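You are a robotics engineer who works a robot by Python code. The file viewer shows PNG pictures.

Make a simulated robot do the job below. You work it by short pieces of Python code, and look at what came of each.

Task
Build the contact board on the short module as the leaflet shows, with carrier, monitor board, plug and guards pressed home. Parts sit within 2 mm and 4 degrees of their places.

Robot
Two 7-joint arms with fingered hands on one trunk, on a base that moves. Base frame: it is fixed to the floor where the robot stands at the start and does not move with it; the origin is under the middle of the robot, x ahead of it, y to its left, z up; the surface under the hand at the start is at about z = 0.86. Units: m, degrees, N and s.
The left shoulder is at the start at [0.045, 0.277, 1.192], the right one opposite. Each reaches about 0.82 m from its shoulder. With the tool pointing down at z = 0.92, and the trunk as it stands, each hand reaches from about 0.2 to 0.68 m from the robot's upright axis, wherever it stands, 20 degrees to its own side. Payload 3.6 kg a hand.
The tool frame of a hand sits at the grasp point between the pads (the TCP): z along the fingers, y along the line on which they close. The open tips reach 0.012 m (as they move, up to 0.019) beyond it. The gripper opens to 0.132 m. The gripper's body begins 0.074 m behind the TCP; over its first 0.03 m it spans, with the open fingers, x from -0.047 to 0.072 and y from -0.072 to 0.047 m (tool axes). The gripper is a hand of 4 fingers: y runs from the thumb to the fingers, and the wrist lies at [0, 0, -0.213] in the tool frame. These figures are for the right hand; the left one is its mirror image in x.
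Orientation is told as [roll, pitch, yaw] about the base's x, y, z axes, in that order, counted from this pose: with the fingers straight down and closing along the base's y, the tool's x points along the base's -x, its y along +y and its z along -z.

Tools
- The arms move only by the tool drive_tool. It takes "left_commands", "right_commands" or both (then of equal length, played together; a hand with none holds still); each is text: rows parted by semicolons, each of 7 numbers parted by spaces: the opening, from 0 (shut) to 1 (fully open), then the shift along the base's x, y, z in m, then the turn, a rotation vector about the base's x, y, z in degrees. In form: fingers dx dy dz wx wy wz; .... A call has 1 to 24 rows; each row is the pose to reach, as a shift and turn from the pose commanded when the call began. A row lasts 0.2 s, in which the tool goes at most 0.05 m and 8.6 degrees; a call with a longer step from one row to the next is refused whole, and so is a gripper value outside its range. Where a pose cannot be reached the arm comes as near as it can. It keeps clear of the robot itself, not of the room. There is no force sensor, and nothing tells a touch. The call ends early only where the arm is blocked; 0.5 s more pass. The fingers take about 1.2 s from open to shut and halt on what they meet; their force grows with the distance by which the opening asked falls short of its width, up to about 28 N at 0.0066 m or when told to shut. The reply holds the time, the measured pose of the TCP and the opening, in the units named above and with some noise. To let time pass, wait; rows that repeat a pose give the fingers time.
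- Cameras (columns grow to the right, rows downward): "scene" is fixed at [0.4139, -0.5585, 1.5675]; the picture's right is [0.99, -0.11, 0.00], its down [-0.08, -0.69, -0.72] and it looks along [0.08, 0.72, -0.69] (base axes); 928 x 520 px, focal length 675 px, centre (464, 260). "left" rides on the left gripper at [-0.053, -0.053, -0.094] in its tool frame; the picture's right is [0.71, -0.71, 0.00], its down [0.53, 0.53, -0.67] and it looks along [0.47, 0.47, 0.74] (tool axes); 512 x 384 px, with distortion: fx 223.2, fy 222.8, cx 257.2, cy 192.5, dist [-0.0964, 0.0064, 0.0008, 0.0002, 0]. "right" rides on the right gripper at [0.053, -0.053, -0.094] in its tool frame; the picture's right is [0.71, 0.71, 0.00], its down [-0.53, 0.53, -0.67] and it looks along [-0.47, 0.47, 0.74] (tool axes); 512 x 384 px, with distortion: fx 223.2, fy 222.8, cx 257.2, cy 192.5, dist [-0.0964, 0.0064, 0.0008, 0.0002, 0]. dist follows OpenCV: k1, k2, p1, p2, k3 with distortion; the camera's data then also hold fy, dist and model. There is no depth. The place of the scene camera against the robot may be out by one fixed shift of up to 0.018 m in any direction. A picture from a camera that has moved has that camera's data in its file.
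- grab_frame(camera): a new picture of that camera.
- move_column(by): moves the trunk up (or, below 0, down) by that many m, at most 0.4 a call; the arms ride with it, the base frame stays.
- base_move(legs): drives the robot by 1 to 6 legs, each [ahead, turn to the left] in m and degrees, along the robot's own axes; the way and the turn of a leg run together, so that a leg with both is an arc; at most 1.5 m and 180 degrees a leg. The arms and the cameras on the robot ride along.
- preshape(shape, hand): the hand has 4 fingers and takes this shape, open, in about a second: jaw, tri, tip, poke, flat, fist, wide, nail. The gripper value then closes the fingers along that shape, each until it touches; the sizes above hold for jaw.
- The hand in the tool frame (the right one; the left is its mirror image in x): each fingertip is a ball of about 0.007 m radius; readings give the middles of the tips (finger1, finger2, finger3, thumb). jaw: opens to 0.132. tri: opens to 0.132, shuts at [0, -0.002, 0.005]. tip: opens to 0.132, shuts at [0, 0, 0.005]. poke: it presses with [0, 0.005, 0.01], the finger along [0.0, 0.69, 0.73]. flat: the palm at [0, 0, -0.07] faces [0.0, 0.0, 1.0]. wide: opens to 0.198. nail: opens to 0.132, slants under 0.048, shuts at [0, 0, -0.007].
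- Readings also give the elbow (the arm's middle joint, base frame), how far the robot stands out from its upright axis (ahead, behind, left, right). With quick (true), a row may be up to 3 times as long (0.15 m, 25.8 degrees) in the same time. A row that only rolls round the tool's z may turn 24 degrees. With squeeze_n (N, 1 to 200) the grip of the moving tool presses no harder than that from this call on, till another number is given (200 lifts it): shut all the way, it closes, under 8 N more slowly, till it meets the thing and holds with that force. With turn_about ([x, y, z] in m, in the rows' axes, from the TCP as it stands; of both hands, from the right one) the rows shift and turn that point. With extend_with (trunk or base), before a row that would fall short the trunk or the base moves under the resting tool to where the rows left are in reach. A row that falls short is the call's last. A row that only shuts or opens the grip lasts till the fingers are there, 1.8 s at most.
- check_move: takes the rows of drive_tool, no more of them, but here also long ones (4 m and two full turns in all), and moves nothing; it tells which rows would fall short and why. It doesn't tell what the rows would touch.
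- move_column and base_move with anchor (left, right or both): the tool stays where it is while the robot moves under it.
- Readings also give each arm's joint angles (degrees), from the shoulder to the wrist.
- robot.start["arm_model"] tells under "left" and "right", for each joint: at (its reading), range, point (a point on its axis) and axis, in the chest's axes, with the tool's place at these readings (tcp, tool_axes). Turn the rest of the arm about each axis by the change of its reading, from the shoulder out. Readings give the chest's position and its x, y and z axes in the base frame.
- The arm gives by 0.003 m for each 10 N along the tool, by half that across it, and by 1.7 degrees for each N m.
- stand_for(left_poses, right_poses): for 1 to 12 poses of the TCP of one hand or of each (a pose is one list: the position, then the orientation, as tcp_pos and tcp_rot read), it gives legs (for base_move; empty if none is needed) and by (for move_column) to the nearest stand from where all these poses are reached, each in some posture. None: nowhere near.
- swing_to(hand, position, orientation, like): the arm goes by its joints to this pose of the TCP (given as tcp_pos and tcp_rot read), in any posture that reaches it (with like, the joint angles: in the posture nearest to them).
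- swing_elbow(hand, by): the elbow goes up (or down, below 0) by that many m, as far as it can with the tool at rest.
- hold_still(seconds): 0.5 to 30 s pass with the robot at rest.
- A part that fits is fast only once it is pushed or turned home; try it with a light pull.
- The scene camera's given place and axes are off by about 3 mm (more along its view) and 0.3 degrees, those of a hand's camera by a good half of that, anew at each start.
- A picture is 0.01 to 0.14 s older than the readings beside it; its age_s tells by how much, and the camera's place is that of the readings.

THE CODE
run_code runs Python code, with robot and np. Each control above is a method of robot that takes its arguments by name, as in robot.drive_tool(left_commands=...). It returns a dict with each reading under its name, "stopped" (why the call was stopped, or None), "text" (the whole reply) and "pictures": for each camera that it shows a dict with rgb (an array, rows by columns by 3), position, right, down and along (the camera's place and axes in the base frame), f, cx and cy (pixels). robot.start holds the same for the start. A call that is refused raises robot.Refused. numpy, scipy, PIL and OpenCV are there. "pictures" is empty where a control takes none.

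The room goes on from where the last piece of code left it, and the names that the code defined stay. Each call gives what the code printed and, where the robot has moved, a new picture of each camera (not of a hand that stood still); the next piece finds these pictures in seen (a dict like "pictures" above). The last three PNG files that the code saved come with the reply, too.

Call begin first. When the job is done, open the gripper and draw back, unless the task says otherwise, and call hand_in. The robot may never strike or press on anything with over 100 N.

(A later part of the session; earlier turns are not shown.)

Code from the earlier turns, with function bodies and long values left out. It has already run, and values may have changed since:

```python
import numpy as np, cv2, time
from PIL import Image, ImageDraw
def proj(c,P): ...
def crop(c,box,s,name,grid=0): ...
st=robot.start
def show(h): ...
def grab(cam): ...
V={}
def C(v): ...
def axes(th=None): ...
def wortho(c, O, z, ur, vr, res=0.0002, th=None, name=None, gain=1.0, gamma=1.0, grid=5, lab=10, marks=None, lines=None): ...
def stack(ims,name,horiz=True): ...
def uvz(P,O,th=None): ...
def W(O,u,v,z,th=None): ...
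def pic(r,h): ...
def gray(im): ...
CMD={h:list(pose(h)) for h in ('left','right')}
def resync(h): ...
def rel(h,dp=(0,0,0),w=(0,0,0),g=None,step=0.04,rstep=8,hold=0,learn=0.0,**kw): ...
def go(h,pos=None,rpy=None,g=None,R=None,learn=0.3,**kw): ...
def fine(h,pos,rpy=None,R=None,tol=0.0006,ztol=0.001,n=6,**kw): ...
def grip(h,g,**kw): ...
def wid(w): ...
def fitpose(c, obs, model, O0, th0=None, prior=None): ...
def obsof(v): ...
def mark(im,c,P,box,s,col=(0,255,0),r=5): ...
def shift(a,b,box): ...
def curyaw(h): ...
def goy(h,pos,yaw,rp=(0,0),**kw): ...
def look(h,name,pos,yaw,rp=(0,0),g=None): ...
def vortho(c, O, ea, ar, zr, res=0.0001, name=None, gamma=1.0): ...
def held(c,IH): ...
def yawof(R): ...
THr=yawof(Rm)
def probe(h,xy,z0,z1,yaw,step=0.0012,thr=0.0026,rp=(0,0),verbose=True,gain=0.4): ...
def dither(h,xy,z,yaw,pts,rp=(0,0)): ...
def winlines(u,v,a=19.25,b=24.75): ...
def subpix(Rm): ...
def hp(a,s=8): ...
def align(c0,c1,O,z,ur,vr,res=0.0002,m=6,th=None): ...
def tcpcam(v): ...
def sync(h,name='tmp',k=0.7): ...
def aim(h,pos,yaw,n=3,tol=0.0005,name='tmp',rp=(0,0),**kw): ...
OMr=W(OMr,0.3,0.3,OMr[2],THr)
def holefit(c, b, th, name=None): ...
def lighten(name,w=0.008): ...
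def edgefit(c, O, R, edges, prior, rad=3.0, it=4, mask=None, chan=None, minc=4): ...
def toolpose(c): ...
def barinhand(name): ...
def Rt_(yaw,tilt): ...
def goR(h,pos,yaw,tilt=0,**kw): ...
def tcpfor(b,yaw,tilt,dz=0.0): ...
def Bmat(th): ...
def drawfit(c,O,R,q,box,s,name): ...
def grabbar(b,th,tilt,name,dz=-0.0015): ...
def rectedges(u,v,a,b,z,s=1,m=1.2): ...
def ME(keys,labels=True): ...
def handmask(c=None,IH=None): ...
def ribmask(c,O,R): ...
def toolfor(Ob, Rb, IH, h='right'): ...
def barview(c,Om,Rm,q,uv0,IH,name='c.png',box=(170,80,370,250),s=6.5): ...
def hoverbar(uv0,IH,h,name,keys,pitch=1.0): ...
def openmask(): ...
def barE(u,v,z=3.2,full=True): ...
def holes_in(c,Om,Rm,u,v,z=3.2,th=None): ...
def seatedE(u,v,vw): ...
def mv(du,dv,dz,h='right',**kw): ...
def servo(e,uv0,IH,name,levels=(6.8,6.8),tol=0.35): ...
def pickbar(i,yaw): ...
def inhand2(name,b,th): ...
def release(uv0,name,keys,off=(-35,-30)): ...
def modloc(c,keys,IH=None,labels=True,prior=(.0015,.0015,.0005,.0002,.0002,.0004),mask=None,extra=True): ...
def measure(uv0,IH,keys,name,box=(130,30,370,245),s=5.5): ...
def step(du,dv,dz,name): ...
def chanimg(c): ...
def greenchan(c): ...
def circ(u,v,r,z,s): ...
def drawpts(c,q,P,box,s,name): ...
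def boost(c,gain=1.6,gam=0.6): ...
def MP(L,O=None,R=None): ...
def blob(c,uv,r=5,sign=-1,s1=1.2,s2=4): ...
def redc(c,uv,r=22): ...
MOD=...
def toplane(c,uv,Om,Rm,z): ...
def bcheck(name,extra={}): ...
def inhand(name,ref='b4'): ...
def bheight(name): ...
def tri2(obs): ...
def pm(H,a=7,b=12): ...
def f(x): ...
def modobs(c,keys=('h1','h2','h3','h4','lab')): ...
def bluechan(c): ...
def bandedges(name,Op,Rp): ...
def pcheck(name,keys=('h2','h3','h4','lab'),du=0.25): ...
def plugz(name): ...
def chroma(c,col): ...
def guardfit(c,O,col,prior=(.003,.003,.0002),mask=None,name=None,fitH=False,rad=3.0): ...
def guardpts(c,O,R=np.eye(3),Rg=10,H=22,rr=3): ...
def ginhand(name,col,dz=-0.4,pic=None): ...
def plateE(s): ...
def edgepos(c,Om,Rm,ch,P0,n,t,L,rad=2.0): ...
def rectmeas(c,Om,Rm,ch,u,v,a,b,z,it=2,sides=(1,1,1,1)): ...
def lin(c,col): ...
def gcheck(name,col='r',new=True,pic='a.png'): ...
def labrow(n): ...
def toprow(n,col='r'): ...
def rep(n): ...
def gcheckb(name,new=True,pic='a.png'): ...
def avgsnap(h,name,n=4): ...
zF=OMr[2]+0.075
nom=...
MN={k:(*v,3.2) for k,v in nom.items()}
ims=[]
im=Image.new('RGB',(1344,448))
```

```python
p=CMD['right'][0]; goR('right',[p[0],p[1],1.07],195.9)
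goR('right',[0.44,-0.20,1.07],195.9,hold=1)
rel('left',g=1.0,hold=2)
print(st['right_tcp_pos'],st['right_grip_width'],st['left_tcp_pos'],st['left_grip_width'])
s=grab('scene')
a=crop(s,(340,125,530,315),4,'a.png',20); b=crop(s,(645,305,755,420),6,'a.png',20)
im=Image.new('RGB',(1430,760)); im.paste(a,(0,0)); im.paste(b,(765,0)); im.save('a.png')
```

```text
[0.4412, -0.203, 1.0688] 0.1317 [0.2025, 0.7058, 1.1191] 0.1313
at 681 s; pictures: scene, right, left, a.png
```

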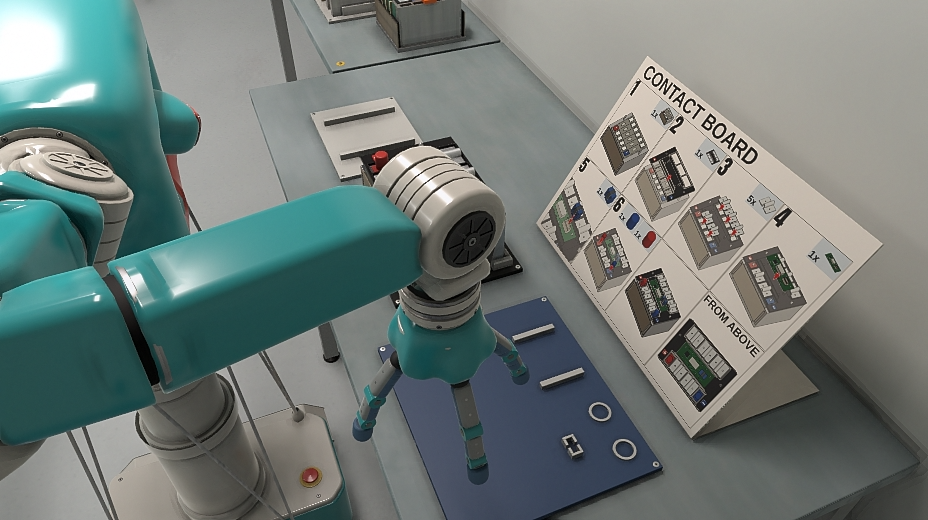

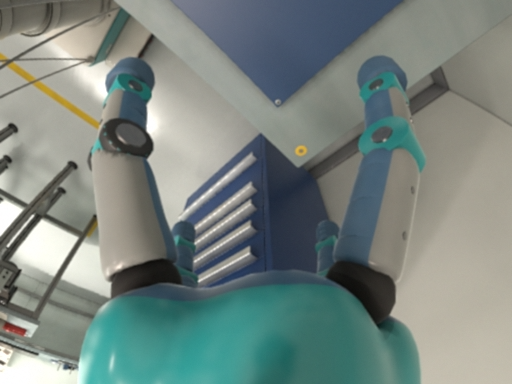

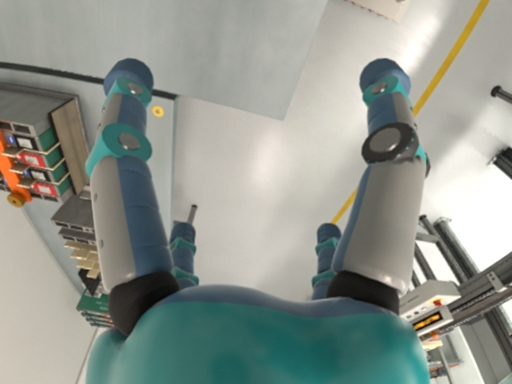

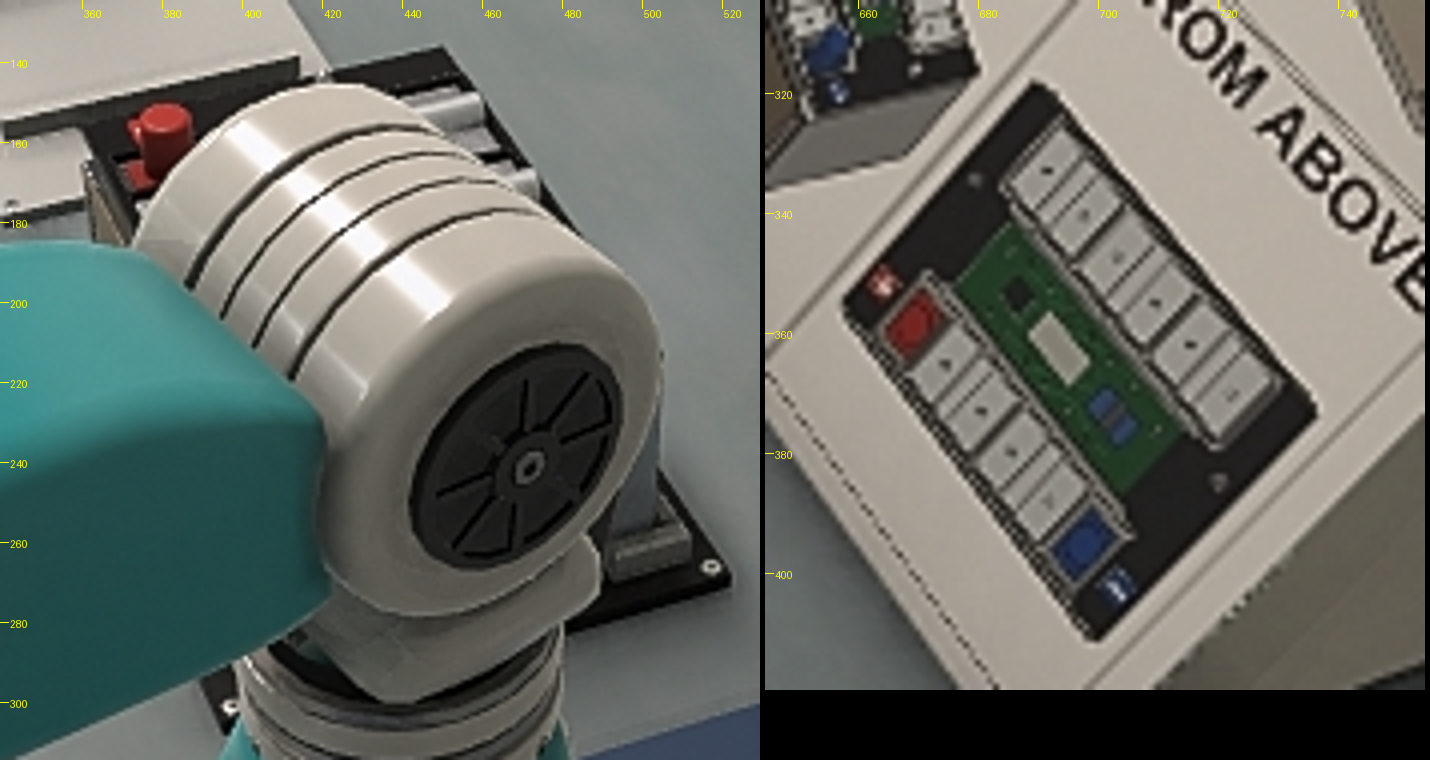

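```python
goR('right',[0.44,-0.29,0.99],195.9,hold=2)
print(st['right_tcp_pos'],st['right_grip_width'],st.get('stopped'))
s=grab('scene')
a=crop(s,(340,125,530,315),4,'a.png',20); b=crop(s,(645,305,755,420),6,'a.png',20)
im=Image.new('RGB',(1430,760)); im.paste(a,(0,0)); im.paste(b,(765,0)); im.save('a.png')
```

```text
[0.4402, -0.2894, 0.9868] 0.1317 None
at 683 s; pictures: scene, right, a.png
```

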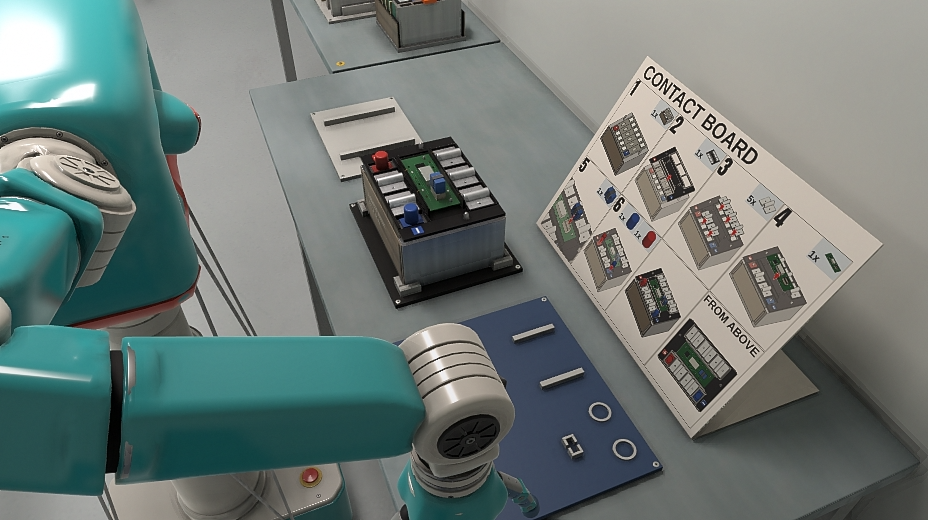

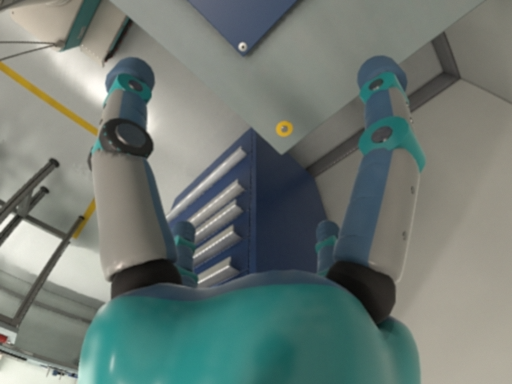

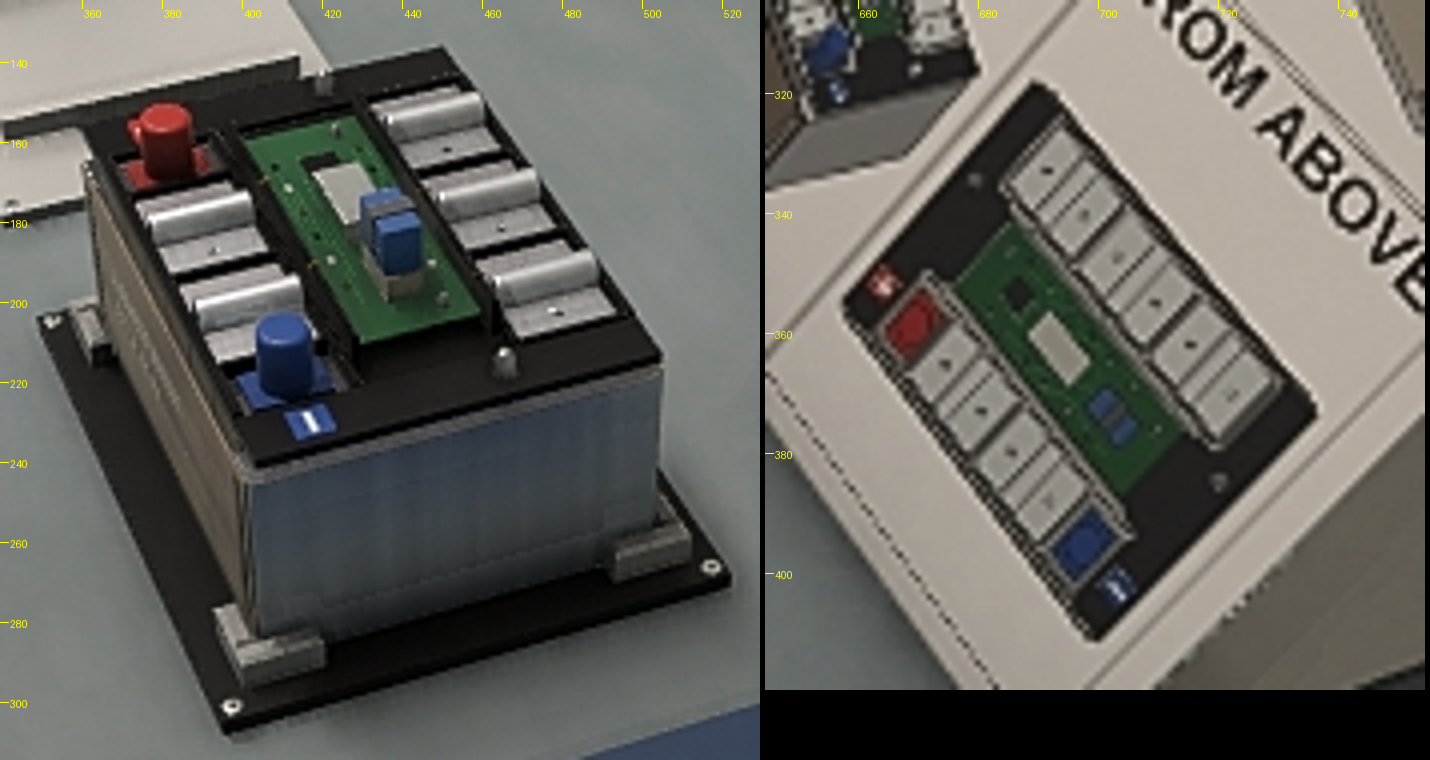

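Request:
hand_in()

```text
Handed in.
```

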